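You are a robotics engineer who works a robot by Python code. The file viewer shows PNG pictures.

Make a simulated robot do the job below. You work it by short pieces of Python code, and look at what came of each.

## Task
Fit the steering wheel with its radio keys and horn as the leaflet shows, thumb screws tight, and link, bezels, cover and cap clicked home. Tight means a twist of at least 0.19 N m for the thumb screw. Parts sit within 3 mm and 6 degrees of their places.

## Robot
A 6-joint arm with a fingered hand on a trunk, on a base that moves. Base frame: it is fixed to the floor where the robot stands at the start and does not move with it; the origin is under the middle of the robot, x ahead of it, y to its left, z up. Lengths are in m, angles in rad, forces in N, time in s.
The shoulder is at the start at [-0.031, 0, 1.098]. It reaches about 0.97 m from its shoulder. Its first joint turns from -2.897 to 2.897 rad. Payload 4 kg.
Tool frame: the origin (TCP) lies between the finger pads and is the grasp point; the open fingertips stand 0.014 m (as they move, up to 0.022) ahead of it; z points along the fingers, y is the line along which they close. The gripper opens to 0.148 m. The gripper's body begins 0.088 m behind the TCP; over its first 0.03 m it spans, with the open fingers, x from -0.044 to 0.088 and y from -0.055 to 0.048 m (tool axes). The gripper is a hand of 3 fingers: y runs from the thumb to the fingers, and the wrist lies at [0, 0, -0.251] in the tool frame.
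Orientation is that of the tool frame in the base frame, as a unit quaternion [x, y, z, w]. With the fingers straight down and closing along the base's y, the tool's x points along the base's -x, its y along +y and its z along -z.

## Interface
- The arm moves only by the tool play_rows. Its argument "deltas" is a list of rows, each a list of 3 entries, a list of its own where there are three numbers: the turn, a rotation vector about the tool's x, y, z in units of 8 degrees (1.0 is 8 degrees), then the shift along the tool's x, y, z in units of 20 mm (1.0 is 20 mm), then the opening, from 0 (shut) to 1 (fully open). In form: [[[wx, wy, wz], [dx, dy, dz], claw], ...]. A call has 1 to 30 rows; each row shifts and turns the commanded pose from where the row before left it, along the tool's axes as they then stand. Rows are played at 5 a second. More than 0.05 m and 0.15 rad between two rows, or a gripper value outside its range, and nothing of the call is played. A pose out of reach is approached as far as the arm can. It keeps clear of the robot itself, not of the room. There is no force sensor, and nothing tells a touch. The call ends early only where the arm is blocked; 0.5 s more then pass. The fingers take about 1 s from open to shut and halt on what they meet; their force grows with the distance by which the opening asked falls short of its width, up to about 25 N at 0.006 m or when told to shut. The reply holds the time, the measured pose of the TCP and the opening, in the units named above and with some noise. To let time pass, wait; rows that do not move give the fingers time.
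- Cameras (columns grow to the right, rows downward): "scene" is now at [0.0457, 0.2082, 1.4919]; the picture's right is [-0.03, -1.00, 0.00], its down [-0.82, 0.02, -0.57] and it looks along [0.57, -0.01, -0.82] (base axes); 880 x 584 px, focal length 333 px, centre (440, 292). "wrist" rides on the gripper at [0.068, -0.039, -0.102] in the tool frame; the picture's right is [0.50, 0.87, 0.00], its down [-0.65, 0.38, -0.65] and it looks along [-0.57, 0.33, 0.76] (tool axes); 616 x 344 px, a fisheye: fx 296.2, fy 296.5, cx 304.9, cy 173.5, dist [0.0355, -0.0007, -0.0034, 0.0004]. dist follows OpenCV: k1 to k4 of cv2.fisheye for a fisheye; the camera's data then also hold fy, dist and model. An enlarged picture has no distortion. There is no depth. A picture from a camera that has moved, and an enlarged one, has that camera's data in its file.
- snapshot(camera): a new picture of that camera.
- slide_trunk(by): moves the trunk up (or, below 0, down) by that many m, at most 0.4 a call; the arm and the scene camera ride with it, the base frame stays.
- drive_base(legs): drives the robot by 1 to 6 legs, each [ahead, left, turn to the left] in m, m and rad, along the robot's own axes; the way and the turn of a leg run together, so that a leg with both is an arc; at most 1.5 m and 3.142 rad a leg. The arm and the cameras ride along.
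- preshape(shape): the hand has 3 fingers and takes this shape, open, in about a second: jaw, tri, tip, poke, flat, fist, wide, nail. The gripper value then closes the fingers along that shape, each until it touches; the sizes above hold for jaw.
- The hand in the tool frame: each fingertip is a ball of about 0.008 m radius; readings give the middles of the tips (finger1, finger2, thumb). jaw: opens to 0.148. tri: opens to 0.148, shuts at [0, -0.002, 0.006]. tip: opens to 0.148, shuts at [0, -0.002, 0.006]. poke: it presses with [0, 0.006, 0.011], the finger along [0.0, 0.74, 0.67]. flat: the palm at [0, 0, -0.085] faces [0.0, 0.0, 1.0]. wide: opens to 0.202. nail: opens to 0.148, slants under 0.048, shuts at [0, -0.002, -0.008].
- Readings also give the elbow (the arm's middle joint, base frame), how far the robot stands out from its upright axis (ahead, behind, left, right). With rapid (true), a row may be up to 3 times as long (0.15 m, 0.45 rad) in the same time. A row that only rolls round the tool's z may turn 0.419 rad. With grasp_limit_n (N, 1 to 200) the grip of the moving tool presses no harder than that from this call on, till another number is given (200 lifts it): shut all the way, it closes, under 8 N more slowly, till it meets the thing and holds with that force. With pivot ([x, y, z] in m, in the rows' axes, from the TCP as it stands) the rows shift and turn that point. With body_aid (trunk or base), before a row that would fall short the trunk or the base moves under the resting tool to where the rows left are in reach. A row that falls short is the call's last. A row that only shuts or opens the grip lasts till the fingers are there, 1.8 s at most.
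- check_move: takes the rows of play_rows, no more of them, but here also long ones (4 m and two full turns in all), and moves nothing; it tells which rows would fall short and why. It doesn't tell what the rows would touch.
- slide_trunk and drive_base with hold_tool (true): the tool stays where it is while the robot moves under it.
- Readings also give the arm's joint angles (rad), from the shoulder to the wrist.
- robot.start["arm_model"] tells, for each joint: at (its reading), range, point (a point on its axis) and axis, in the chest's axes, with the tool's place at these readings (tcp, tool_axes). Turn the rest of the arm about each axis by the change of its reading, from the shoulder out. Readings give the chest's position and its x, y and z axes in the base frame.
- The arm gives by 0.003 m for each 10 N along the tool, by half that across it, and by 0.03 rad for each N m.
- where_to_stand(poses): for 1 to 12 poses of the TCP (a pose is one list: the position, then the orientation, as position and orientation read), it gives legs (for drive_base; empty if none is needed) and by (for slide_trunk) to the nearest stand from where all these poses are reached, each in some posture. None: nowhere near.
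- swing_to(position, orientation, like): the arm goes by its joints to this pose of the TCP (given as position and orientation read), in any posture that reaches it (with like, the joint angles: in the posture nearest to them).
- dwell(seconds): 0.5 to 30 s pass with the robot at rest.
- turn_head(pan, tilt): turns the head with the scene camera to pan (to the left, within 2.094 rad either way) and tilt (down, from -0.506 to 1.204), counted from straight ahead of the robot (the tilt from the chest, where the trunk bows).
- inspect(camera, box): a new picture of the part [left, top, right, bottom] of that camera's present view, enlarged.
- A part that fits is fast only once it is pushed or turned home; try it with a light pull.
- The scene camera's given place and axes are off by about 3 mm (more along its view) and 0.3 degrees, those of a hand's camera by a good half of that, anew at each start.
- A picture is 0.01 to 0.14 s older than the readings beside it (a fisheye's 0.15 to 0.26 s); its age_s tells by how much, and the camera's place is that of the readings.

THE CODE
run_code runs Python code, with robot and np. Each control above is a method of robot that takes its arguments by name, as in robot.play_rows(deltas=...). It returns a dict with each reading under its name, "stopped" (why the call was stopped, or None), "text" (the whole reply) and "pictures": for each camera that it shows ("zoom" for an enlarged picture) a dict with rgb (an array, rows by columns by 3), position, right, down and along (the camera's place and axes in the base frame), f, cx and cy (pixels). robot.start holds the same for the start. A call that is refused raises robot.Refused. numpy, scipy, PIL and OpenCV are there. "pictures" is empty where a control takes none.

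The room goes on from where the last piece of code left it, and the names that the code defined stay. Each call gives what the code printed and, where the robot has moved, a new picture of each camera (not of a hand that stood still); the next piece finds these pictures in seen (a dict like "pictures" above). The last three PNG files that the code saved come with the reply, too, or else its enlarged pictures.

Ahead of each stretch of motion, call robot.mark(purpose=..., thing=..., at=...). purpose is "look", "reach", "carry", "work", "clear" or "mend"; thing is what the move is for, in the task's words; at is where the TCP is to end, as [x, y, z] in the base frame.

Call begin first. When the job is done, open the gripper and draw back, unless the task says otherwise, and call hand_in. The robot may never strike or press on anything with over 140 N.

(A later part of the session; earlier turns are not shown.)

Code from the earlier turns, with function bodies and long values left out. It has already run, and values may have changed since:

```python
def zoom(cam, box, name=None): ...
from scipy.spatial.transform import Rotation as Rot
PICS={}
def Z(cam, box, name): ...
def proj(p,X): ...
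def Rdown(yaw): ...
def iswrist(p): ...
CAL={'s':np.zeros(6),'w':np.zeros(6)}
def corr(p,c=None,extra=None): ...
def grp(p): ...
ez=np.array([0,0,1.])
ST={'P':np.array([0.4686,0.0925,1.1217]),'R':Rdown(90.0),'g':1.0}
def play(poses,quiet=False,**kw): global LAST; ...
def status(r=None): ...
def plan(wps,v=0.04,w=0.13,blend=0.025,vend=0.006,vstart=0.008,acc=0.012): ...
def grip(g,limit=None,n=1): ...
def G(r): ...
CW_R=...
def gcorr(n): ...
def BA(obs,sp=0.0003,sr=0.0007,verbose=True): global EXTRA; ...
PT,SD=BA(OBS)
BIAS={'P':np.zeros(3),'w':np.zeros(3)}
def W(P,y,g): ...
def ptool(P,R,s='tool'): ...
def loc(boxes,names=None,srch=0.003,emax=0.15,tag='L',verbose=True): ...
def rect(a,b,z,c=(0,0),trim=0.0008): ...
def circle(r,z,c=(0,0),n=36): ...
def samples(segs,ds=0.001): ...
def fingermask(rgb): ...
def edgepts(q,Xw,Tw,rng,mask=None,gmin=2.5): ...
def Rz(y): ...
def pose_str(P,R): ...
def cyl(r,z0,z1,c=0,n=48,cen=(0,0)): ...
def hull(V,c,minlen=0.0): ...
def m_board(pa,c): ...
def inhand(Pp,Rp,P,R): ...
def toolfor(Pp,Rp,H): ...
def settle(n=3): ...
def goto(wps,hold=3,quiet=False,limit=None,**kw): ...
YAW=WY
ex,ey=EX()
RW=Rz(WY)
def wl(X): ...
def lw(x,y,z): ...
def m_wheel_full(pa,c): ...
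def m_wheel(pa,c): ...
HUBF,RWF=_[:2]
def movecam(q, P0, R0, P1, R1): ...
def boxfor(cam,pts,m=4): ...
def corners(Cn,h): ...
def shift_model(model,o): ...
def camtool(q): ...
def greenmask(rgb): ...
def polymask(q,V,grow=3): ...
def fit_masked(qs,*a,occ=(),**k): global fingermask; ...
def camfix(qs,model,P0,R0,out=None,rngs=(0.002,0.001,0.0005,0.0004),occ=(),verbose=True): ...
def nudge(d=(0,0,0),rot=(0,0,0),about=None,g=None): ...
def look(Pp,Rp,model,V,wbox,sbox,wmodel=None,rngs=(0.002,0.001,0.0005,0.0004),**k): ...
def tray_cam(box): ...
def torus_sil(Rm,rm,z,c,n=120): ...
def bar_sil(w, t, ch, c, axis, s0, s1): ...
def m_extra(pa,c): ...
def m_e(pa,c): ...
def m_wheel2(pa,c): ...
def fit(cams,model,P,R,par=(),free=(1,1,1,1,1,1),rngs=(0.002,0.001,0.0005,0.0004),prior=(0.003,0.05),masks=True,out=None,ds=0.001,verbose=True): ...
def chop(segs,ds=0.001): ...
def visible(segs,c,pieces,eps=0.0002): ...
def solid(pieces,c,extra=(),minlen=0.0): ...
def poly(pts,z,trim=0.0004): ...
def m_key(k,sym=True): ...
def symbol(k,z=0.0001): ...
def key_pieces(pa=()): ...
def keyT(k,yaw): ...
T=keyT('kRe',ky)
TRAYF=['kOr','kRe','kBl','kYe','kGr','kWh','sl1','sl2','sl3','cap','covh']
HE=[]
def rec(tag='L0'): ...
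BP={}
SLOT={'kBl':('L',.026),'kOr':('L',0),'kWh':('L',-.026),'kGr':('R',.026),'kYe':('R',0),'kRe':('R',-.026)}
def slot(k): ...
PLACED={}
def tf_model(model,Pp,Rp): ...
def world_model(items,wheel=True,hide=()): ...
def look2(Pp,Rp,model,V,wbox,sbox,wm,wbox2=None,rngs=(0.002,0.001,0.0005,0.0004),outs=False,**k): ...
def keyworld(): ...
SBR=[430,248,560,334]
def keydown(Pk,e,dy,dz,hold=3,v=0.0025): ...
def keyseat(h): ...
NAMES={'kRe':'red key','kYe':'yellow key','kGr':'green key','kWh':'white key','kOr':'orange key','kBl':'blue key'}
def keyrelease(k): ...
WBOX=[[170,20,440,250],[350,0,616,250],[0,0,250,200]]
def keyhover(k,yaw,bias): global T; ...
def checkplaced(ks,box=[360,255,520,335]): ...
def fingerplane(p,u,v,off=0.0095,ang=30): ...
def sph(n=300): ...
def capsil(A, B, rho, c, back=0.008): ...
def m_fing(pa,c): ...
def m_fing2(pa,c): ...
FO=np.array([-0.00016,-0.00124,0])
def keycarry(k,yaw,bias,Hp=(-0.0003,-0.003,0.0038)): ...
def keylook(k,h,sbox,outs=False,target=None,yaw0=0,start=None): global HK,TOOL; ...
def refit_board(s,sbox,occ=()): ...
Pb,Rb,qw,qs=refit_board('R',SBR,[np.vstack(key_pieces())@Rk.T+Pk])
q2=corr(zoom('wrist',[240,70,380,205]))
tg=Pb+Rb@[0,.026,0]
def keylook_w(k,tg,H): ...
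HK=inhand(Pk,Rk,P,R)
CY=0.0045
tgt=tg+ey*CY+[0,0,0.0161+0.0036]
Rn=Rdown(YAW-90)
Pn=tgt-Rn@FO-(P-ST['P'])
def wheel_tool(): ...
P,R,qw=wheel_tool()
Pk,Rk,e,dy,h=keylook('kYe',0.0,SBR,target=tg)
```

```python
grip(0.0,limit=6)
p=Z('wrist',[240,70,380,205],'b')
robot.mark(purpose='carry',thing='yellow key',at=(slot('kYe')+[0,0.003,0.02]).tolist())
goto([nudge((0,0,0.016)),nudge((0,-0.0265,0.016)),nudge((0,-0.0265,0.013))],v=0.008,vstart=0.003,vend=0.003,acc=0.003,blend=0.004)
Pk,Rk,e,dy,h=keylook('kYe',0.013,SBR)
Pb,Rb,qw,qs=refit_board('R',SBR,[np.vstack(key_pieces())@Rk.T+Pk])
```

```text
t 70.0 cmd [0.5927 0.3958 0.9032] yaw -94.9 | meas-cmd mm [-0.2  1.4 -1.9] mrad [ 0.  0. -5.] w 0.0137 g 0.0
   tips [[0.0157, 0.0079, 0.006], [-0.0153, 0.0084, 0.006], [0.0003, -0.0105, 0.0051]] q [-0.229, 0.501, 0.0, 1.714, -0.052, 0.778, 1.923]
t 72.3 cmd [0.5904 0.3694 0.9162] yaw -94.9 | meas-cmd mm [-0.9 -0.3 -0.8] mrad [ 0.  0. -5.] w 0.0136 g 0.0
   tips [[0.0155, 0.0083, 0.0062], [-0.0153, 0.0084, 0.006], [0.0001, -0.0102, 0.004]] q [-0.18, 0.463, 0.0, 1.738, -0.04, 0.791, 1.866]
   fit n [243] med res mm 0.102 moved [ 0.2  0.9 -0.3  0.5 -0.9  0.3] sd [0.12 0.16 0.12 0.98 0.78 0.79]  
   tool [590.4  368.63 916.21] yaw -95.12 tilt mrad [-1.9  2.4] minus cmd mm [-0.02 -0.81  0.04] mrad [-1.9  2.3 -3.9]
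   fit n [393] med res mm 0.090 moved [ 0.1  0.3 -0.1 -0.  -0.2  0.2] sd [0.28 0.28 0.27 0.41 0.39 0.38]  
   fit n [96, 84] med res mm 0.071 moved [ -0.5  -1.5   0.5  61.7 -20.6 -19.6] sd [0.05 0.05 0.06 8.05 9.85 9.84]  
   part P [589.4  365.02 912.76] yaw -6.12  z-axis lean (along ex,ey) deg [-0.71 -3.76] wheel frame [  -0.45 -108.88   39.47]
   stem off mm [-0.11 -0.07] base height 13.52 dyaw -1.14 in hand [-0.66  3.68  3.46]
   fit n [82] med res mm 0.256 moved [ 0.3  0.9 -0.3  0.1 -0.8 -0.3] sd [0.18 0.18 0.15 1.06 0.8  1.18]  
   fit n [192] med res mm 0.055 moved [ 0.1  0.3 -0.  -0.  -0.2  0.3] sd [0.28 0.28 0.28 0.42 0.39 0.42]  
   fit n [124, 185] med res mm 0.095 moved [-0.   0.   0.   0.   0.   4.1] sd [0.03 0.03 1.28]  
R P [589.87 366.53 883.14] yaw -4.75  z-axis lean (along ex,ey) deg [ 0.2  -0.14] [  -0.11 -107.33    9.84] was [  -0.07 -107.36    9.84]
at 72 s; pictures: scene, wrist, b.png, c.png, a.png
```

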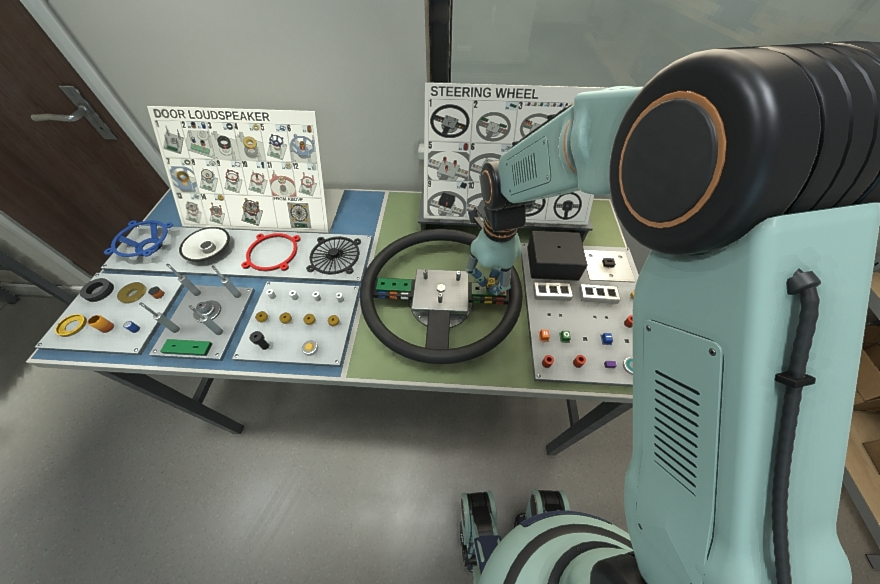

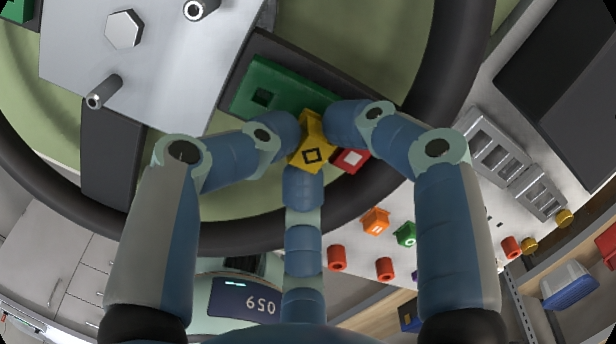

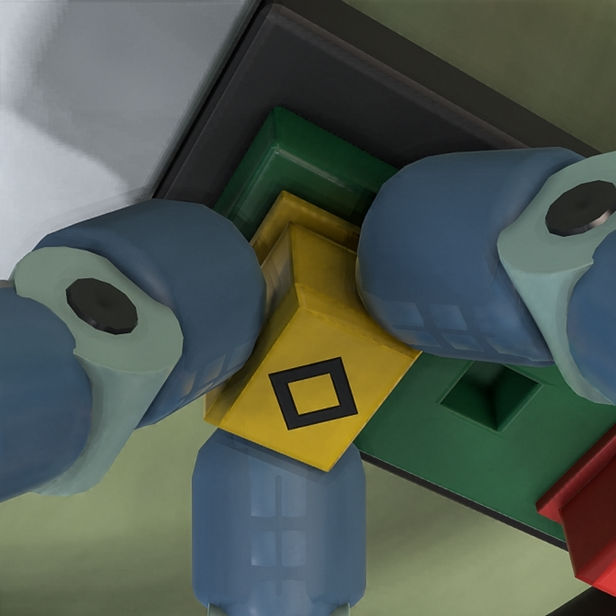

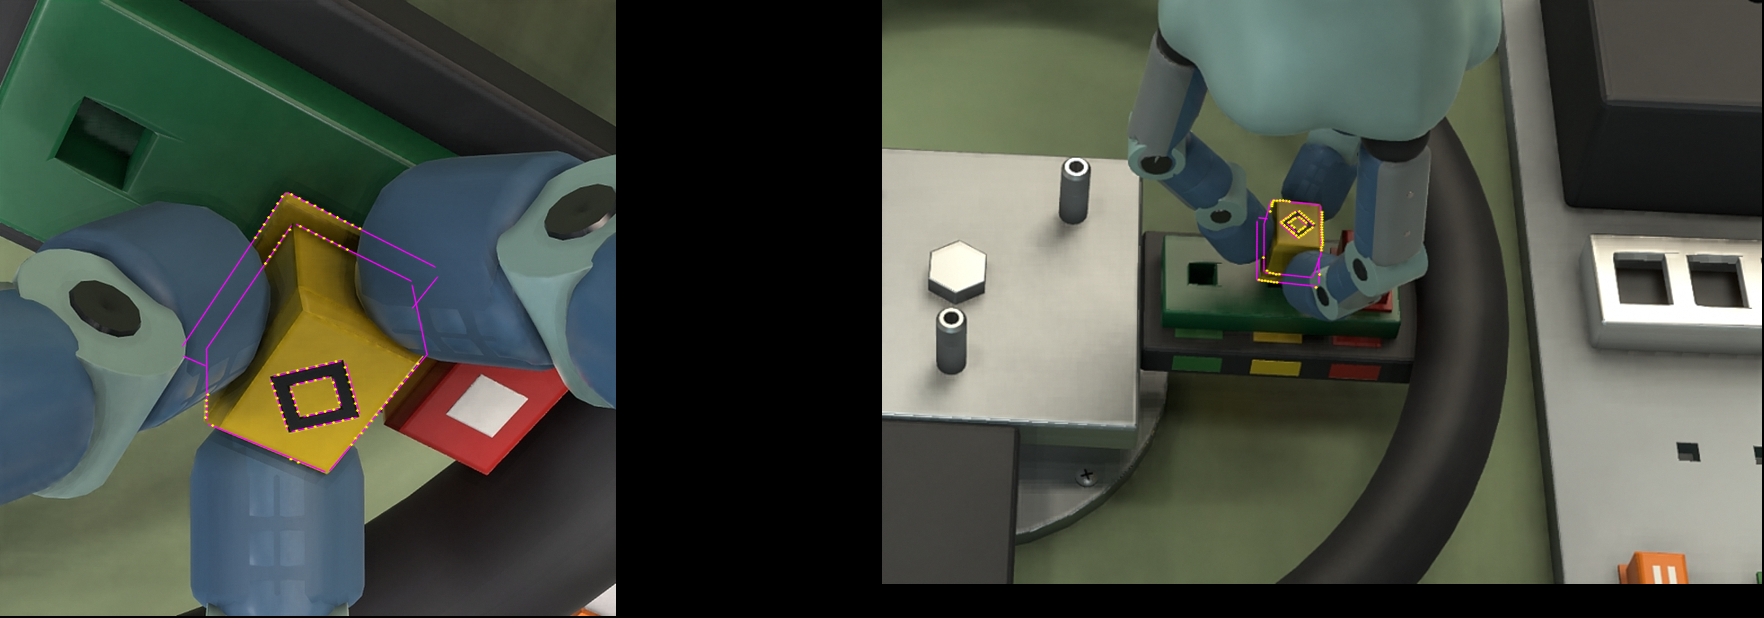

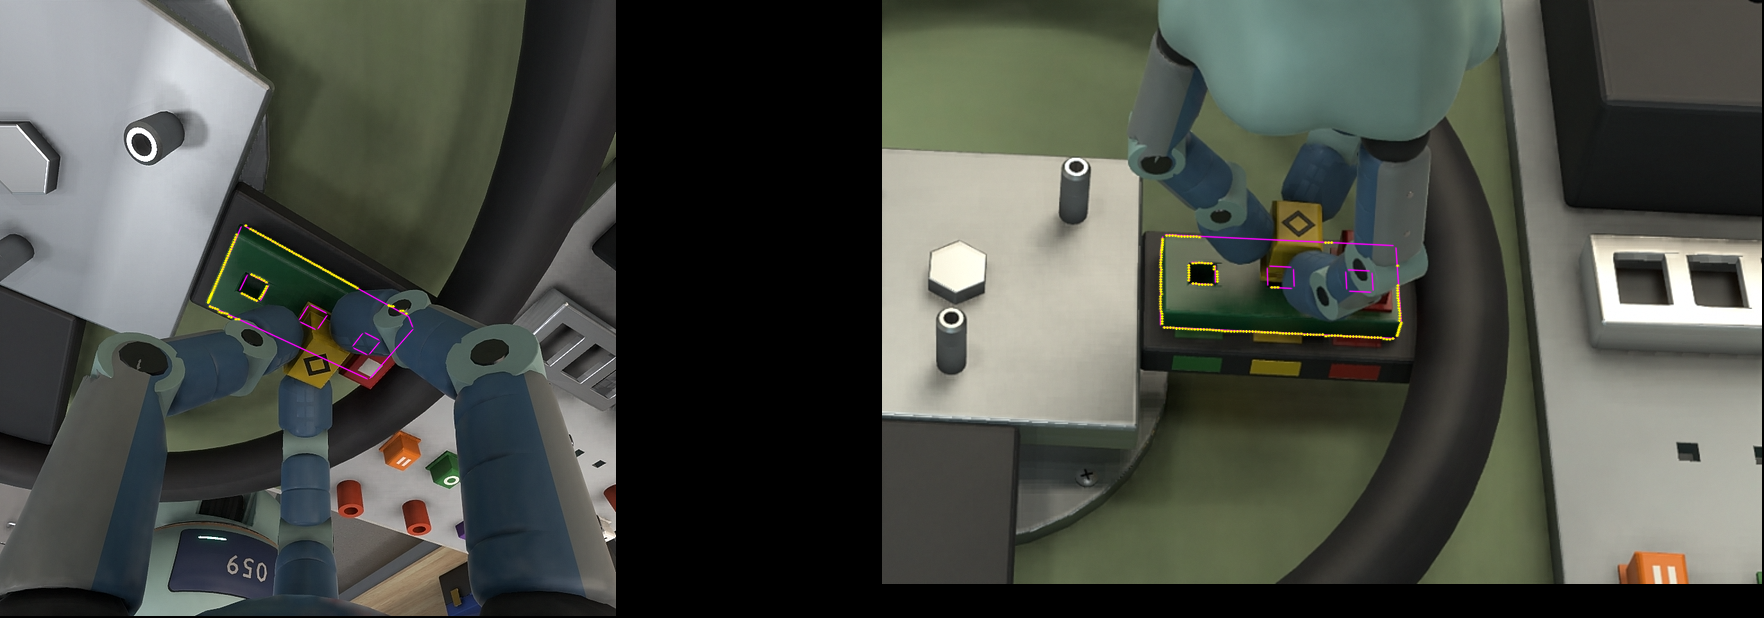

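```python
BP['R']=(Pb,Rb)
def align_down(Pk,Rk,tg,Rt,tipz,dz,hold=3,v=0.0025,lean=1.0,first=0.0012,g=None):
    """turn the held part to Rt about its tip, bring the tip over tg, and go down dz"""
    tip=Pk+Rk@[0,0,tipz]; rv=Rot.from_matrix(Rt@Rk.T).as_rotvec(); rv[:2]*=lean; d=np.r_[(tg-tip)[:2],0]
    m=max(1,int(np.ceil(max(np.linalg.norm(rv)/0.04,np.linalg.norm(d)/0.002)))); ps=[]; g=ST['g'] if g is None else g
    for i in range(1,m+1):
        D=Rot.from_rotvec(rv*i/m).as_matrix(); ps.append((tip+D@(ST['P']-tip)+(d-ez*first)*i/m,D@ST['R'],g))
    a=ps[-1]; n=int(np.ceil((dz-first)/v-1e-6))
    ps+=[(a[0]-ez*(dz-first)*(i+1)/n,a[1],g) for i in range(n)]
    return play(ps+[ps[-1]]*hold)
align_down(Pk,Rk,slot('kYe'),Rz(YAW),-0.022,h+0.0002,lean=0.8)
Pk,Rk,e,dy,h=keylook('kYe',0.0,SBR)
```

```text
t 74.8 cmd [0.5908 0.3709 0.9023] yaw -93.7 | meas-cmd mm [ 0.9  0.3 -1.5] mrad [-4.  1.  1.] w 0.0136 g 0.0
   tips [[0.0155, 0.0083, 0.0062], [-0.0155, 0.0085, 0.0063], [0.0001, -0.0102, 0.004]] q [-0.206, 0.501, 0.0, 1.717, -0.115, 0.801, 1.92]
   fit n [227] med res mm 0.145 moved [-0.4  1.1 -1.3  0.1 -0.9 -1.6] sd [0.12 0.15 0.13 1.03 0.78 0.8 ]  
   tool [591.19 370.81 902.57] yaw -93.56 tilt mrad [-52.9  14.5] minus cmd mm [ 0.43 -0.06  0.32] mrad [-1.1  1.3  2.1]
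   fit n [332] med res mm 0.083 moved [ 0.2  0.3 -0.1  0.1 -0.2  0.1] sd [0.28 0.28 0.28 0.41 0.4  0.39]  
   fit n [95, 104] med res mm 0.142 moved [ -0.3   0.1  -0.3 -43.1  -4.2  -9.4] sd [ 0.05  0.05  0.08  5.12 10.23  7.08]  
   part P [589.57 366.62 898.9 ] yaw -5.29  z-axis lean (along ex,ey) deg [-0.24  2.3 ] wheel frame [  -0.42 -107.27   25.61]
   stem off mm [-0.21 -0.82] base height -0.34 dyaw -0.54 in hand [-1.31  4.07  3.91]
at 75 s; pictures: scene, wrist, c.png
```

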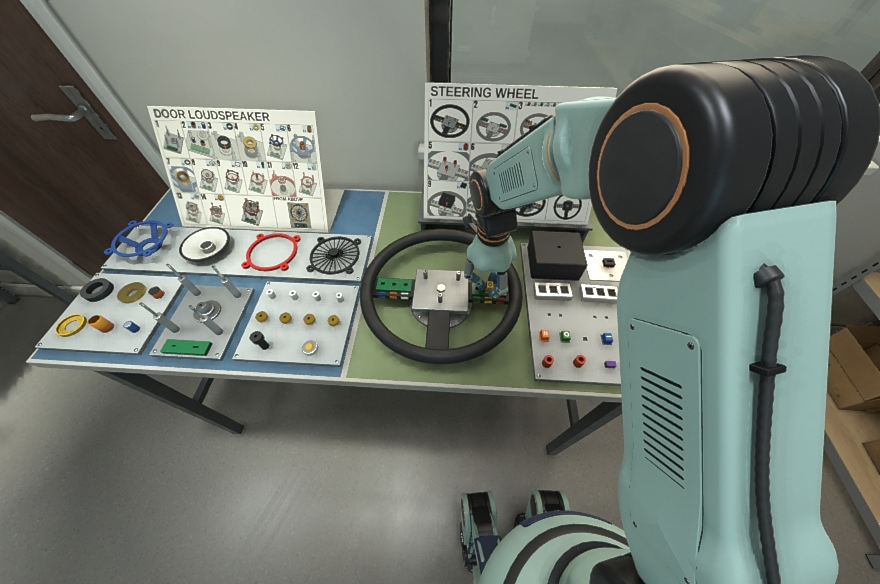

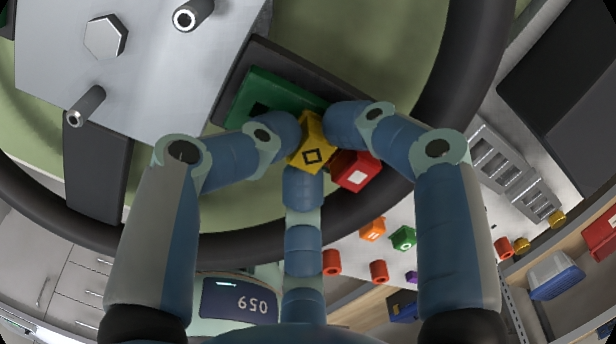

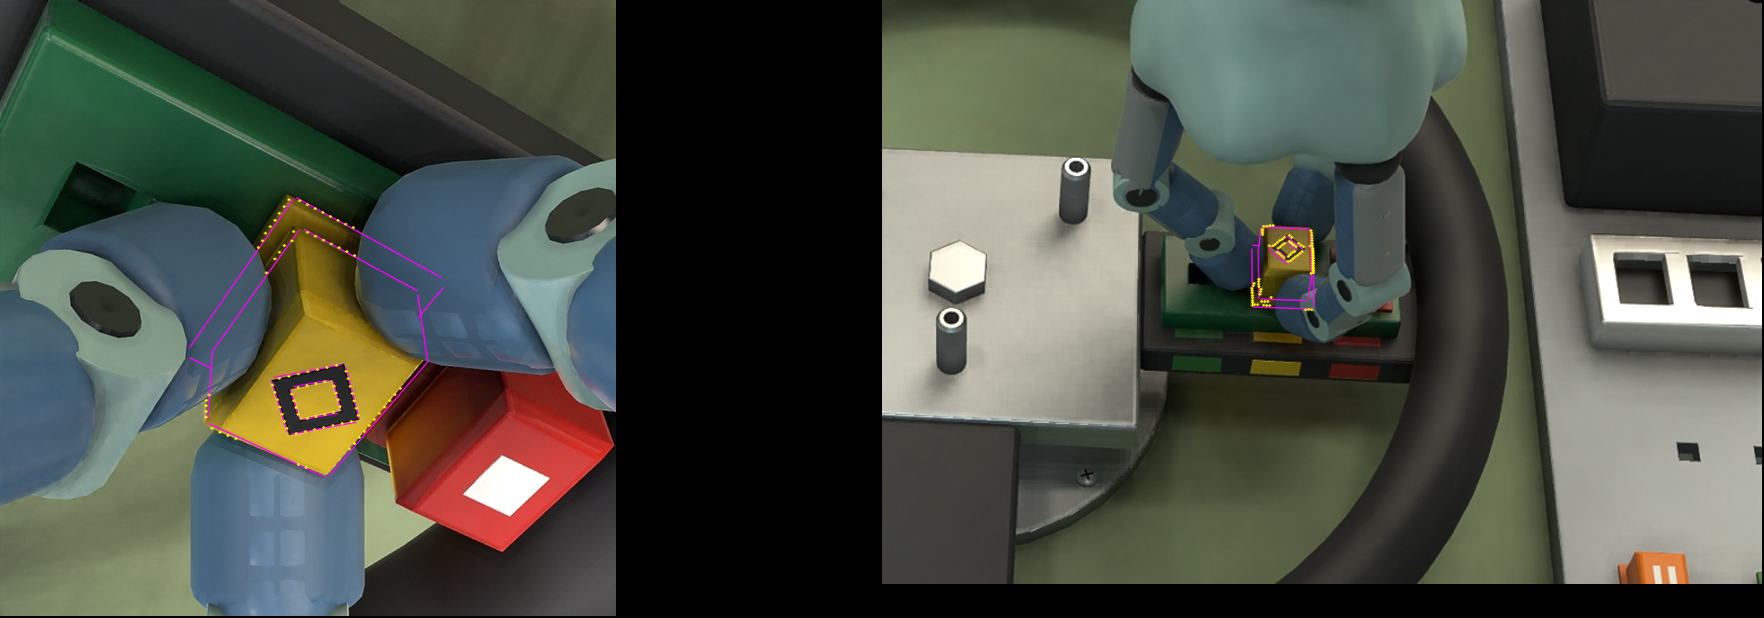

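```python
def keyrelease(k):
    robot.mark(purpose='clear',thing=NAMES[k],at=(ST['P']+[0,0,0.04]).tolist())
    play([(ST['P'],ST['R'],G(0.0232))],quiet=True)
    PLACED[k]=(slot(k)+[0,0,0.0161],BP[SLOT[k][0]][1],m_key(k))
    if k in TRAYF: TRAYF.remove(k)
def hover(Tc,yaw,r,bias,thing,up=0.02,rise=0.042,zt=0.935,feats=None):
    """Tc: where the fingers' centre is to end"""
    global T
    T=np.array(Tc); Rn=Rdown(yaw) if np.isscalar(yaw) else yaw; Pn=T-Rn@FO; BIAS['P']=np.array(bias); BIAS['w']=np.zeros(3)
    robot.mark(purpose='reach',thing=thing,at=T.tolist())
    d=ST['P']-T; d[2]=0; d/=np.linalg.norm(d)
    ps=plan([nudge((0,0,rise)),W(np.r_[(Pn+0.02*d)[:2],zt],Rn,0),W(Pn+[0,0,up],Rn,0)],vstart=0.004,blend=0.028)
    z0=ST['P'][2]; g0=ST['g']; k0=next(i for i,p_ in enumerate(ps) if p_[0][2]>z0+0.8*rise or i>5)
    ps=[(p_[0],p_[1],g0 if i<=k0 else G(r)) for i,p_ in enumerate(ps)]
    play(ps+[ps[-1]]*3)
    return trayerr(feats)
def trayerr(feats=None):
    global P,R
    P,R,o=loc(WBOX,feats or TRAYF); rec(); e=RW.T@(P+R@FO-T); print('err',e*1e3); return e
keyrelease('kYe')
if 'sl3' in TRAYF: TRAYF.remove('sl3')
e=hover(np.r_[(PT['kGr']-ey*0.002)[:2],0.8522],YAW-90,0.0232,[-0.0008,-0.0018,-0.0014],'green key')
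checkplaced(['kRe','kYe'])
```

```text
t 78.9 cmd [0.4902 0.2032 0.8736] yaw -94.9 | meas-cmd mm [ 0.6  0.1 -1. ] mrad [-0. -2. -1.] w 0.0318 g 0.205
   tips [[0.0195, 0.0118, 0.0056], [-0.0195, 0.012, 0.0059], [0.0003, -0.0232, 0.0058]] q [0.188, 0.36, 0.0, 2.121, 0.058, 0.51, 1.419]
   pnp ex [0. 0. 0. 0. 0. 0.] sd [1. 1. 1. 3. 3. 3.] {}
   tool [490.63 204.14 872.14] yaw -94.91 tilt mrad [-1.2 -1.4] minus cmd mm [ 0.46  0.98 -1.46] mrad [-1.2 -1.4 -0.2]
err [ 1.0168  2.8819 19.9406]
kRe offset y,z mm [-0.24  0.06] P [587.52 340.44 899.23] yaw -6.44  z-axis lean (along ex,ey) deg [ 0.19 -0.15]
kYe offset y,z mm [-0.27  0.01] P [589.87 366.26 899.25] yaw -4.66  z-axis lean (along ex,ey) deg [ 0.2  -0.14]
at 79 s; pictures: scene, wrist, a.png
```

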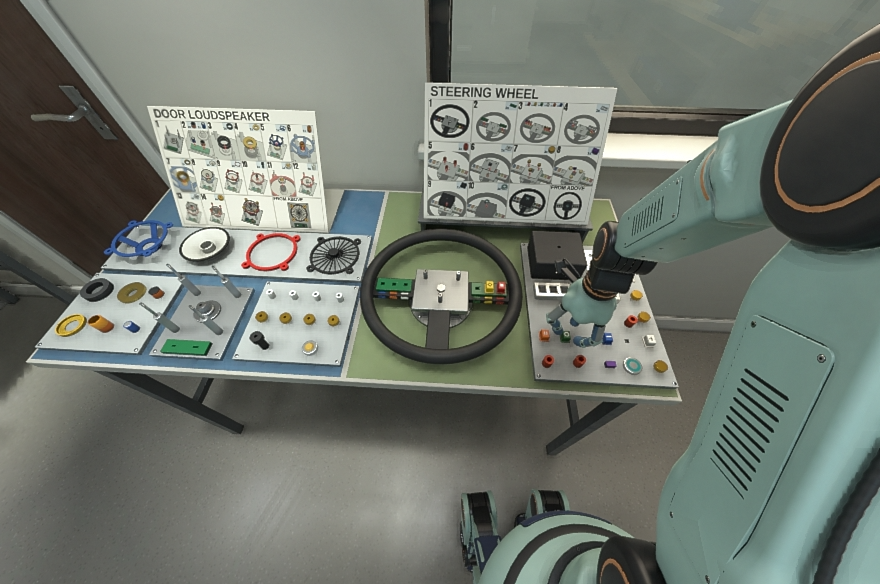

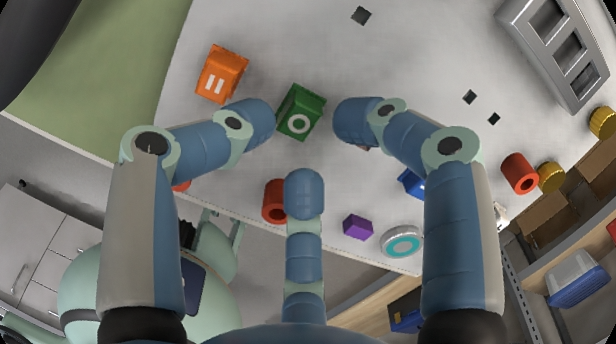

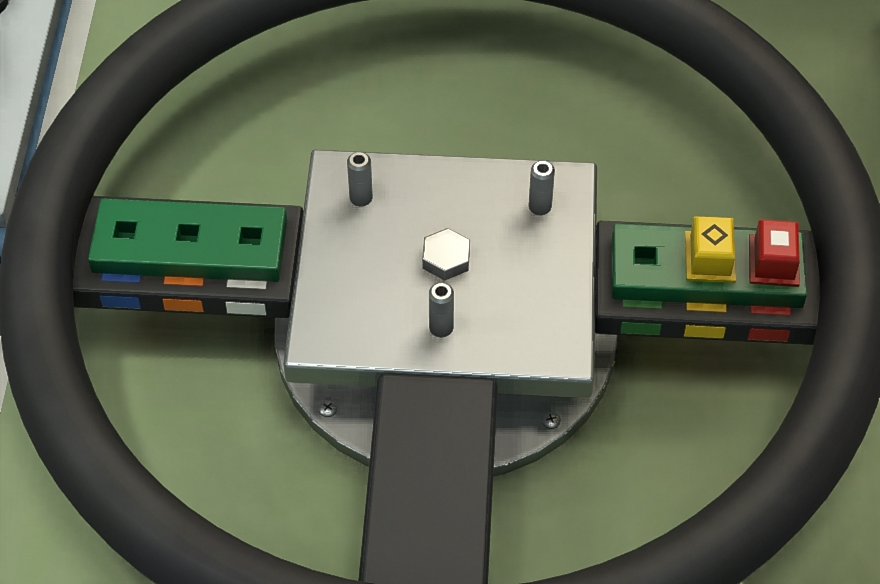

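```python
HE.pop()
FROZ={n:gcorr(n) for n in ('A_trayN','A_trayF','A_hub','B_hub','B_trayN','B_trayF','B_w1','B_w2','B_w3','w0','C_w1','C_w2','C_s')}
C=lambda n:FROZ[n] if n in FROZ else gcorr(n)
CAL['w'][:3]+=CW_R.T@(-FO); FO=np.zeros(3)
MAPOFF=np.array([-0.0005,-0.0011,-0.0002])
_corr=corr
def corr(p,c=None,extra=None):
    q=_corr(p,c,extra)
    if iswrist(p): q['position']=q['position']+MAPOFF
    return q
def toolfrom(p,e): return camtool(corr(p,None,e))
e=trayerr()
Q=[C('L0'),C('L1'),C('L2')]
TZ=0.8324; RT=Rz(-4.95)
OLD=[C(n) for n in ('A_trayN','B_trayN','B_w1','w0')]; OLDF=[C(n) for n in ('A_trayF','B_trayF','B_w2','w0')]
# sleeves
def sleeve_pieces(pa=()):
    ro,ri,h=pa if len(pa) else SD_
    return [cyl(ro,-h,0)]
def m_sleeve(pa,c):
    ro,ri,h=pa if len(pa) else SD_
    return chop(hull(cyl(ro,-h,0),c))+circle(ri,0,n=30)
for k in ('sl1','sl2','sl3'):
    Ps,Rs,pa=fit(OLD,m_sleeve,PT[k],RT,par=(.0097,.0054,.022),free=(1,1,1,0,0,0),rngs=(0.001,0.0005,0.0004)); print(k,Ps*1e3)
SD_=tuple(pa)
def m_sq(pa,c): return rect(pa[0],pa[0],0,trim=0.0005)
for nm,X in (('red',PT['kRe']),('yel',PT['kYe']),('b1L',PT['b1b']+ey*.013),('b1R',PT['b1b']-ey*.013),('b2L',PT['b2b']+ey*.013),('b2R',PT['b2b']-ey*.013)):
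    try:
        Ph,_,pa=fit(Q,m_sq,np.r_[X[:2],TZ],RT,par=(.0095 if nm[0]!='b' else .0075,),free=(1,1,0,0,0,0),rngs=(0.0015,0.0007,0.0004),verbose=False); print(nm,((Ph-X)[:2]*1e3).round(2),pa*1e3)
    except Exception as x: print(nm,x)
```

```text
pnp ex [-0.7  -0.73  0.31 -1.24  1.23 -0.41] sd [0.34 0.23 0.26 1.63 2.61 0.66] {'kOr': 0.03, 'kGr': 0.02, 'cap': 0.1}
   tool [489.3  202.21 872.38] yaw -94.94 tilt mrad [-2.4 -0.2] minus cmd mm [-0.88 -0.95 -1.22] mrad [-2.4 -0.2 -0.6]
err [ 0.0097 -0.3955 20.1802]
   fit n [122, 122, 122, 0] med res mm 0.034 moved [-0.   0.   0.1  0.   0.   0. ] sd [0.02 0.02 0.06 0.02 0.03 0.12] par [ 9.94  5.34 21.92]
sl1 [430.0515 256.9683 854.3942]
   fit n [122, 122, 122, 122] med res mm 0.034 moved [-0.1 -0.   0.   0.   0.   0. ] sd [0.02 0.02 0.05 0.02 0.03 0.09] par [ 9.94  5.34 21.88]
sl2 [428.8963 191.46   854.3781]
   fit n [122, 122, 122, 122] med res mm 0.051 moved [-0.1  0.   0.1  0.   0.   0. ] sd [0.02 0.02 0.05 0.02 0.03 0.09] par [ 9.93  5.32 21.9 ]
sl3 [519.6458  51.5766 854.4518]
red [0.1  0.15] [9.5]
yel [0. 0.] [9.5]
b1L [-0.01  0.  ] [7.5]
b1R [-0.09  0.01] [7.5]
b2L [-0.08 -0.11] [7.5]
b2R [-0.17 -0.06] [7.5]
at 79 s; pictures: 226_zoom.png, 227_zoom.png, 228_zoom.png
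```

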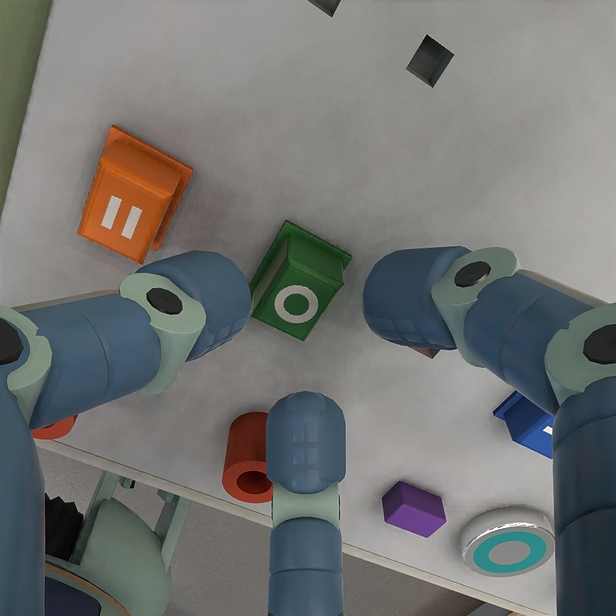

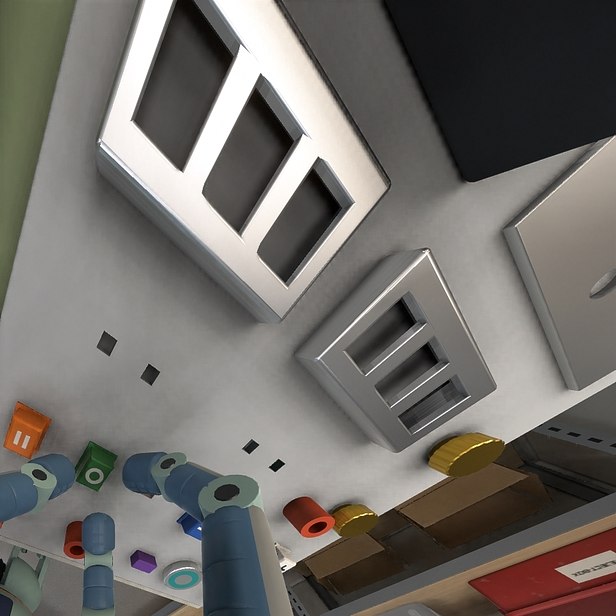

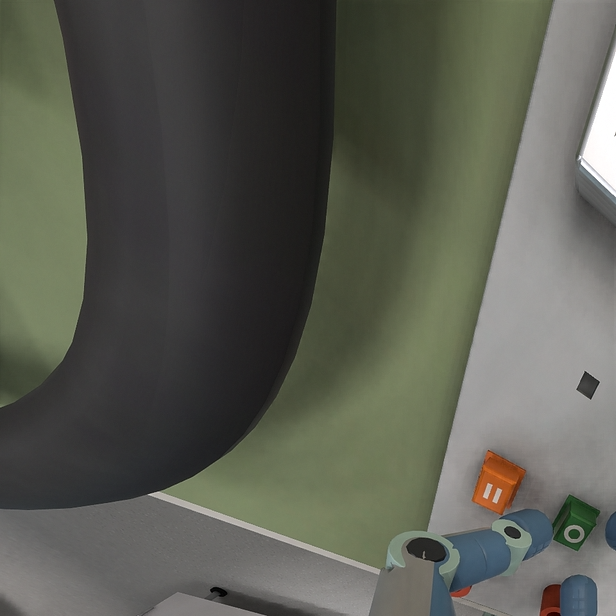

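```python
Ph,_,pa=fit(Q,m_sq,np.r_[(PT['b1b']-ey*.013)[:2],TZ],RT,par=(.0073,),free=(1,1,0,0,0,0),rngs=(0.001,0.0005,0.0004),verbose=False); HB=pa[0]; print(pa)
def descend(e,extra=(0,0,0),hold=0,v=0.006):
    return goto([nudge((-e[0]+extra[0],-e[1]+extra[1],-0.004)),nudge((-e[0]+extra[0],-e[1]+extra[1],-e[2]+extra[2]))],v=v,vstart=0.004,vend=0.002,acc=0.002,blend=0.002,hold=hold,quiet=True)
descend(e,(-0.0002,0,0))
a=nudge((0,0.002,0),g=G(0.0205)); b=nudge((0,0.0038,0),g=G(0.0205))
play([a,b,b],quiet=True,grasp_limit_n=6)
grip(0.0,limit=6)
T=np.r_[(PT['kGr']+ey*0.002)[:2],0.8522]
P,R,o=loc(WBOX[:2],['kOr','kGr','kBl','cap','sl3','sl1','sl2']); print(RW.T@(P-T)*1e3)
qw=corr(zoom('wrist',[240,70,380,205]),None,EXTRA[grp(PICS['L0'])])
Pk,Rk,_=fit([qw],m_key('kGr'),PT['kGr'],RT,free=(1,1,0,1,1,1),out='c.png',prior=(0.003,0.1)); print(pose_str(Pk,Rk),inhand(Pk,Rk,P,R)[0]*1e3)
p=Z('scene',[525,305,605,360],'a')
```

```text
[0.0073]
t 81.6 cmd [0.4903 0.2074 0.8534] yaw -94.9 | meas-cmd mm [ 0.6 -1.1 -1.5] mrad [-0. -2. -1.] w 0.0276 g 0.0
   tips [[0.0161, 0.0095, 0.0035], [-0.0165, 0.0075, 0.0045], [-0.0012, -0.0168, 0.0042]] q [0.18, 0.405, 0.0, 2.126, 0.058, 0.459, 1.426]
   pnp ex [  1.31  -3.     1.86  14.23  -0.97 -13.84] sd [0.48 0.69 0.7  4.03 3.18 2.48] {'kOr': 0.13, 'kGr': 1.57, 'sl3': 0.03}
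   tool [490.62 205.11 854.05] yaw -95.63 tilt mrad [13.3 -0.1] minus cmd mm [ 0.3  -2.25  0.63] mrad [ 13.3  -0.  -12.8]
[ 1.0819 -1.3971  1.8528]
   fit n [126] med res mm 0.066 moved [ -0.3   1.7   0.  -97.1   1.6  -3.2] sd [0.06 0.06 7.97 7.77 8.92]  
P [489.2  206.25 848.48] yaw -5.11  z-axis lean (along ex,ey) deg [-0.37  5.54] [-1.5234 -0.9248  5.5895]
at 82 s; pictures: scene, wrist, c.png, a.png
```

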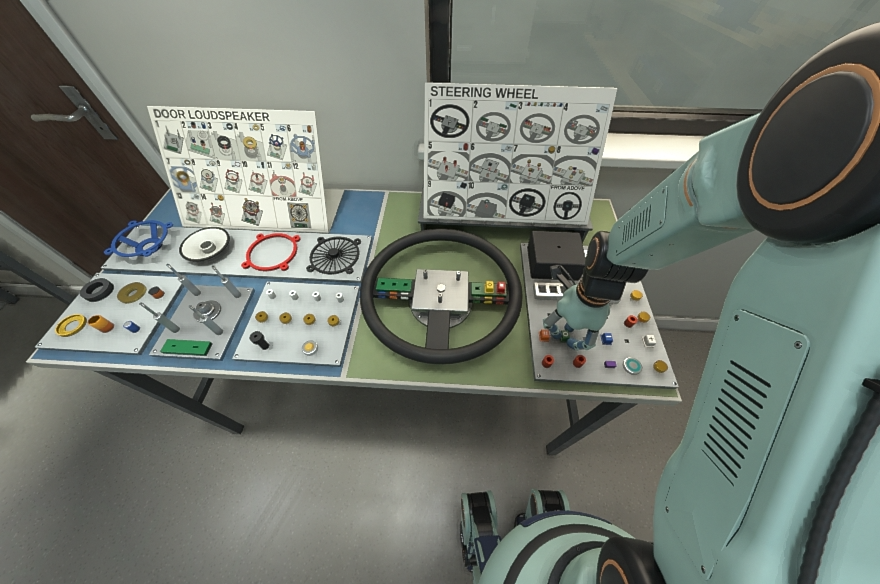

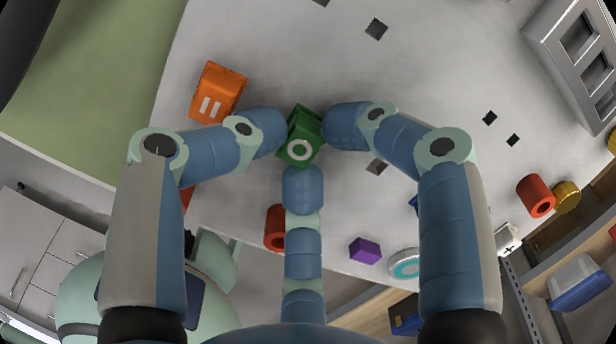

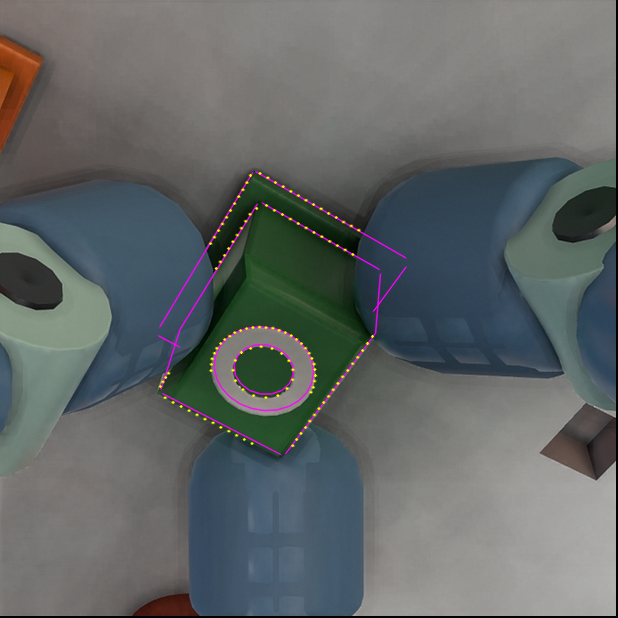

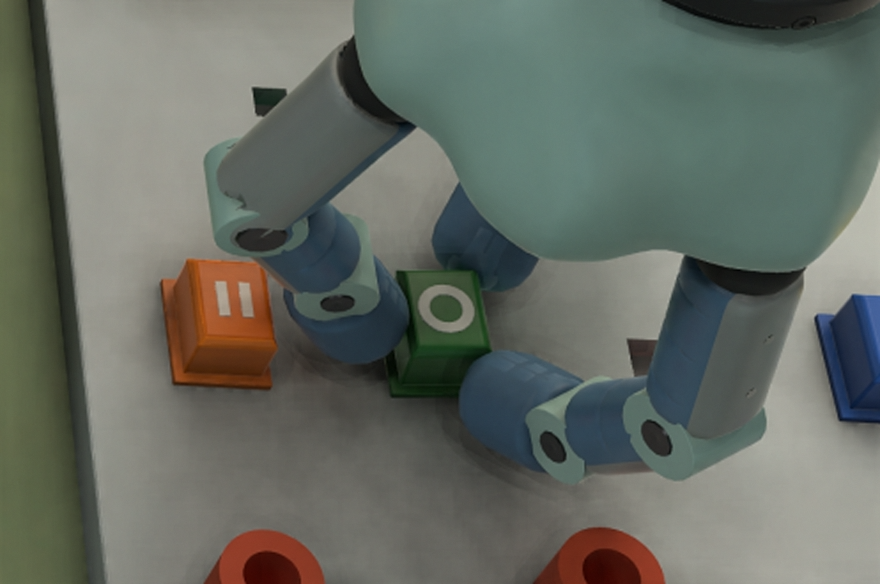

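```python
LAST=robot.dwell(seconds=0.5); status()
TR0=np.array([0.5,0.15,TZ])
def tl_(X): return RT.T@(np.array(X)-TR0)
INTRAY={'kOr','kBl','kWh','kGr','sl1','sl2','sl3','cap'}
def m_cap(pa,c): return circle(.0143,0,n=60)+circle(.0085,0,n=40)
def tray_model(skip=()):
    items=[(PT[k],m_key(k)) for k in INTRAY if k[0]=='k' and k not in skip]+[(PT[k],m_sleeve) for k in INTRAY if k[:2]=='sl' and k not in skip]+[v for k,v in TRAYX.items() if k not in skip]
    def f(pa,c):
        S=[]
        for k in NAMES:
            if k not in INTRAY and k not in skip: S+=rect(.0094,.0094,0,tl_(PT[k])[:2],.0005)
        for b in ('b1b','b2b'):
            for s in (-1,1): S+=rect(.0073,.0073,0,tl_(PT[b])[:2]+[0,s*.013],.0005)
        for X,m in items:
            o=tl_(X); S+=[(np.array(a)+o,np.array(b)+o) for a,b in m((),c-o)]
        return S
    return f
TRAYX={}
def trayfix(cam,box,skip=(),out=None,occ=()):
    q,=camfix([corr(zoom(cam,box))],tray_model(skip),TR0,RT,rngs=(0.003,0.002,0.001,0.0005,0.0004),out=out,occ=occ); return q
def sub(q,cam,box):
    q2=corr(zoom(cam,box)); q2.update({k_:q[k_] for k_ in ('position','right','down','along')}); return q2
qw=trayfix('wrist',[100,0,520,270],['kGr'],'a.png'); P,R=camtool(qw); ptool(P,R)
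qs=trayfix('scene',[525,295,680,385],['kGr'],'b.png')
Pk,Rk,_=fit([sub(qw,'wrist',[240,70,380,205]),qs],m_key('kGr'),PT['kGr'],RT,out='c.png',prior=(0.003,0.1)); print(pose_str(Pk,Rk),'in hand',inhand(Pk,Rk,P,R)[0]*1e3,'moved',RT.T@(Pk-PT['kGr'])*1e3)
```

```text
t 82.1 cmd [0.4903 0.2074 0.8534] yaw -94.9 | meas-cmd mm [ 0.6 -1.1 -1.5] mrad [-0. -2. -1.] w 0.0276 g 0.0
   tips [[0.0161, 0.0095, 0.0035], [-0.0165, 0.0075, 0.0045], [-0.0012, -0.0168, 0.0042]] q [0.18, 0.405, 0.0, 2.126, 0.058, 0.459, 1.426]
   fit n [600] med res mm 0.077 moved [0.1 0.2 0.5 0.7 0.2 2.1] sd [0.09 0.05 0.08 0.35 0.71 0.25]  
   tool [489.5  205.52 852.2 ] yaw -94.96 tilt mrad [-1.6  0.8] minus cmd mm [-0.82 -1.84 -1.22] mrad [-1.6  0.7 -1. ]
   fit n [802] med res mm 0.087 moved [ 0.2  0.1 -0.   0.1  0.1  0.7] sd [0.25 0.19 0.24 0.3  0.37 0.19]  
   fit n [93, 107] med res mm 0.208 moved [ 0.2  0.4  0.8 27.  19.   6.8] sd [ 0.09  0.07  0.09  7.16 11.83  8.26]  
P [489.72 204.97 849.26] yaw -4.54  z-axis lean (along ex,ey) deg [ 1.22 -1.45] in hand [0.2677 0.5206 2.9463] moved [0.1964 0.3892 0.7778]
at 82 s; pictures: scene, wrist, a.png, b.png, c.png
```

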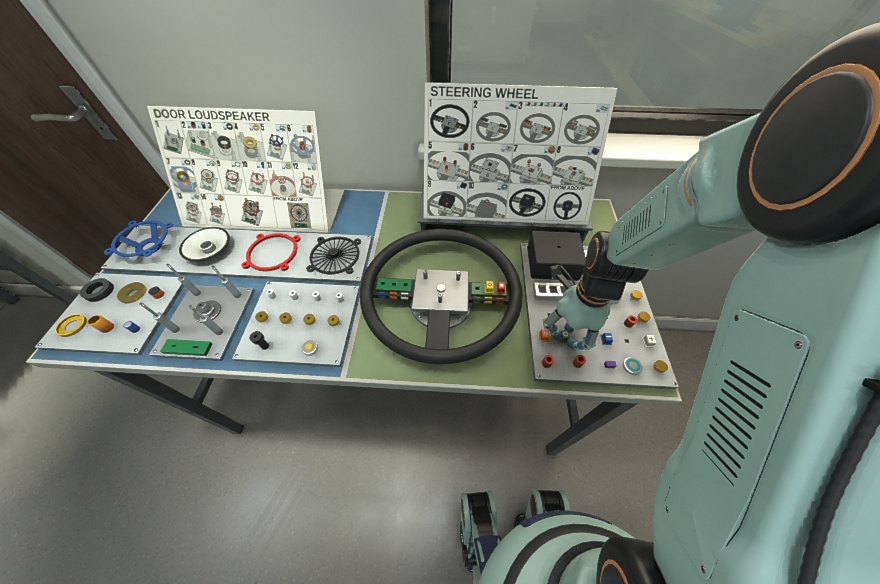

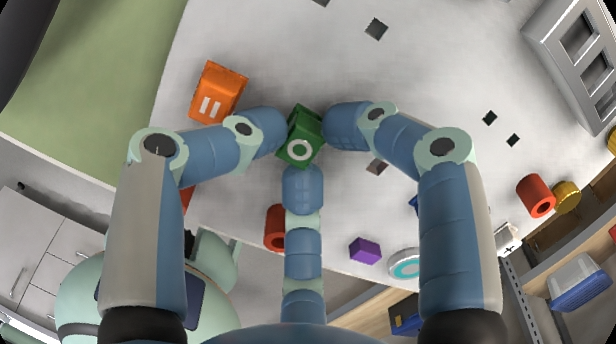

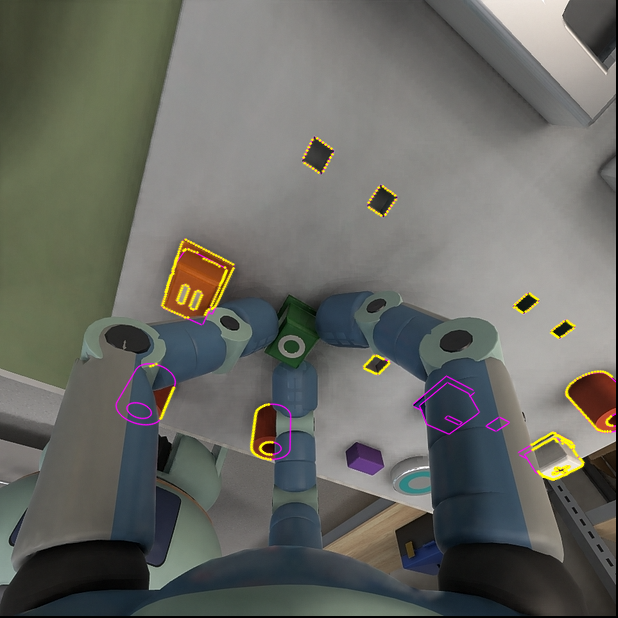

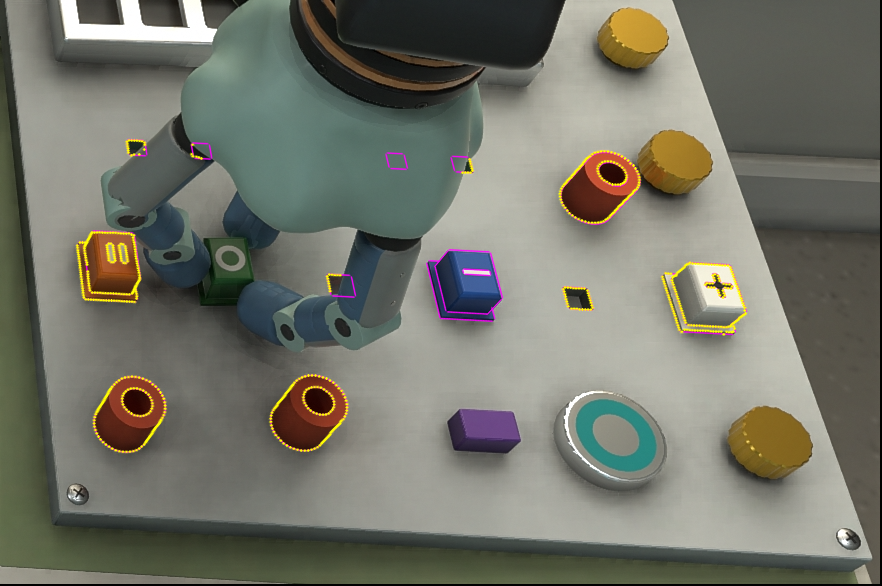

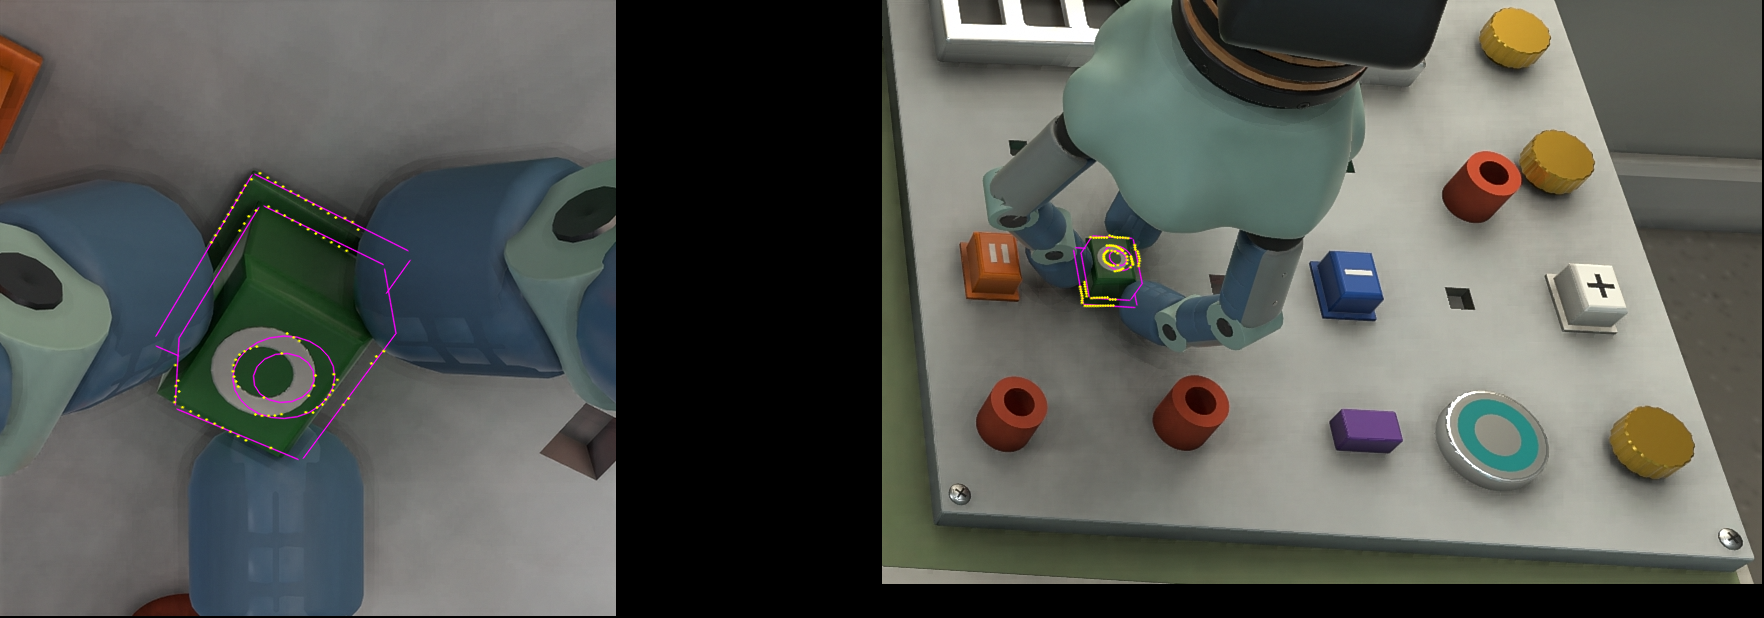

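```python
robot.mark(purpose='carry',thing='green key',at=(slot('kGr')+[0,0,0.02]).tolist())
goto([nudge((0,0,0.022))],v=0.007,vstart=0.003,acc=0.003,vend=0.005)
INTRAY.discard('kGr')
qw=trayfix('wrist',[100,0,520,270],['kGr']); P,R=camtool(qw); ptool(P,R)
qs=trayfix('scene',[525,295,680,385],['kGr'])
def multifit(cams,model,P0,R0,tries,**k):
    best=None
    for dP,rv in tries:
        Pp,Rp,_=fit(cams,model,P0+np.array(dP),Rot.from_rotvec(np.radians(rv)).as_matrix()@R0,verbose=False,**k); sc=0
        for q in cams:
            X,Tn=samples(model((),Rp.T@(q['position']-Pp))); Xw=X@Rp.T+Pp; E,n,ok,s=edgepts(q,Xw,Tn@Rp.T,0.0005,fingermask(q['rgb']))
            sc+=(ok&(abs(((proj(q,Xw)-E)*n).sum(1))/s<0.00022)).sum()
        if best is None or sc>best[0]: best=(sc,Pp,Rp)
    print('   best score',best[0]); return best[1:]
KT=[((0,y,0),(a,0,b)) for y,a in ((0,0),(0.0015,-5),(-0.0015,4)) for b in (0,14,28,-14,-28)]
cams=[sub(qw,'wrist',[240,70,380,205]),qs]
Pk,Rk=multifit(cams,m_key('kGr'),P+[0,0,-0.0035],RT,KT,prior=(0.003,0.15),rngs=(0.002,0.001,0.0005))
Pk,Rk,_=fit(cams,m_key('kGr'),Pk,Rk,out='c.png',prior=(0.003,0.1),rngs=(0.0007,0.0004)); print(pose_str(Pk,Rk),'in hand',inhand(Pk,Rk,P,R)[0]*1e3)
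```

```text
t 83.9 cmd [0.4903 0.2074 0.8754] yaw -94.9 | meas-cmd mm [-0.  -0.3 -1.9] mrad [-0. -2. -1.] w 0.0278 g 0.0
   tips [[0.0161, 0.0095, 0.0035], [-0.0165, 0.0075, 0.0045], [-0.0012, -0.0168, 0.0042]] q [0.18, 0.353, 0.0, 2.124, 0.054, 0.513, 1.431]
   fit n [606] med res mm 0.100 moved [ 0.4  1.1 -1.   1.3  0.1  2.5] sd [0.11 0.07 0.09 0.4  0.73 0.26]  
   tool [489.16 205.99 874.68] yaw -94.96 tilt mrad [-1.2 -1. ] minus cmd mm [-1.16 -1.37 -0.74] mrad [-1.2 -1.  -1.1]
   fit n [780] med res mm 0.082 moved [0.1 0.1 0.  0.1 0.1 0.7] sd [0.25 0.19 0.24 0.3  0.37 0.19]  
   best score 205
   fit n [138, 124] med res mm 0.123 moved [  0.    0.   -0.    0.9  -0.8 -14.4] sd [0.05 0.05 0.06 5.18 6.38 7.67]  
P [489.38 208.41 871.61] yaw -4.10  z-axis lean (along ex,ey) deg [0.32 8.12] in hand [-0.     -2.4349  3.0599]
at 84 s; pictures: scene, wrist, c.png
```

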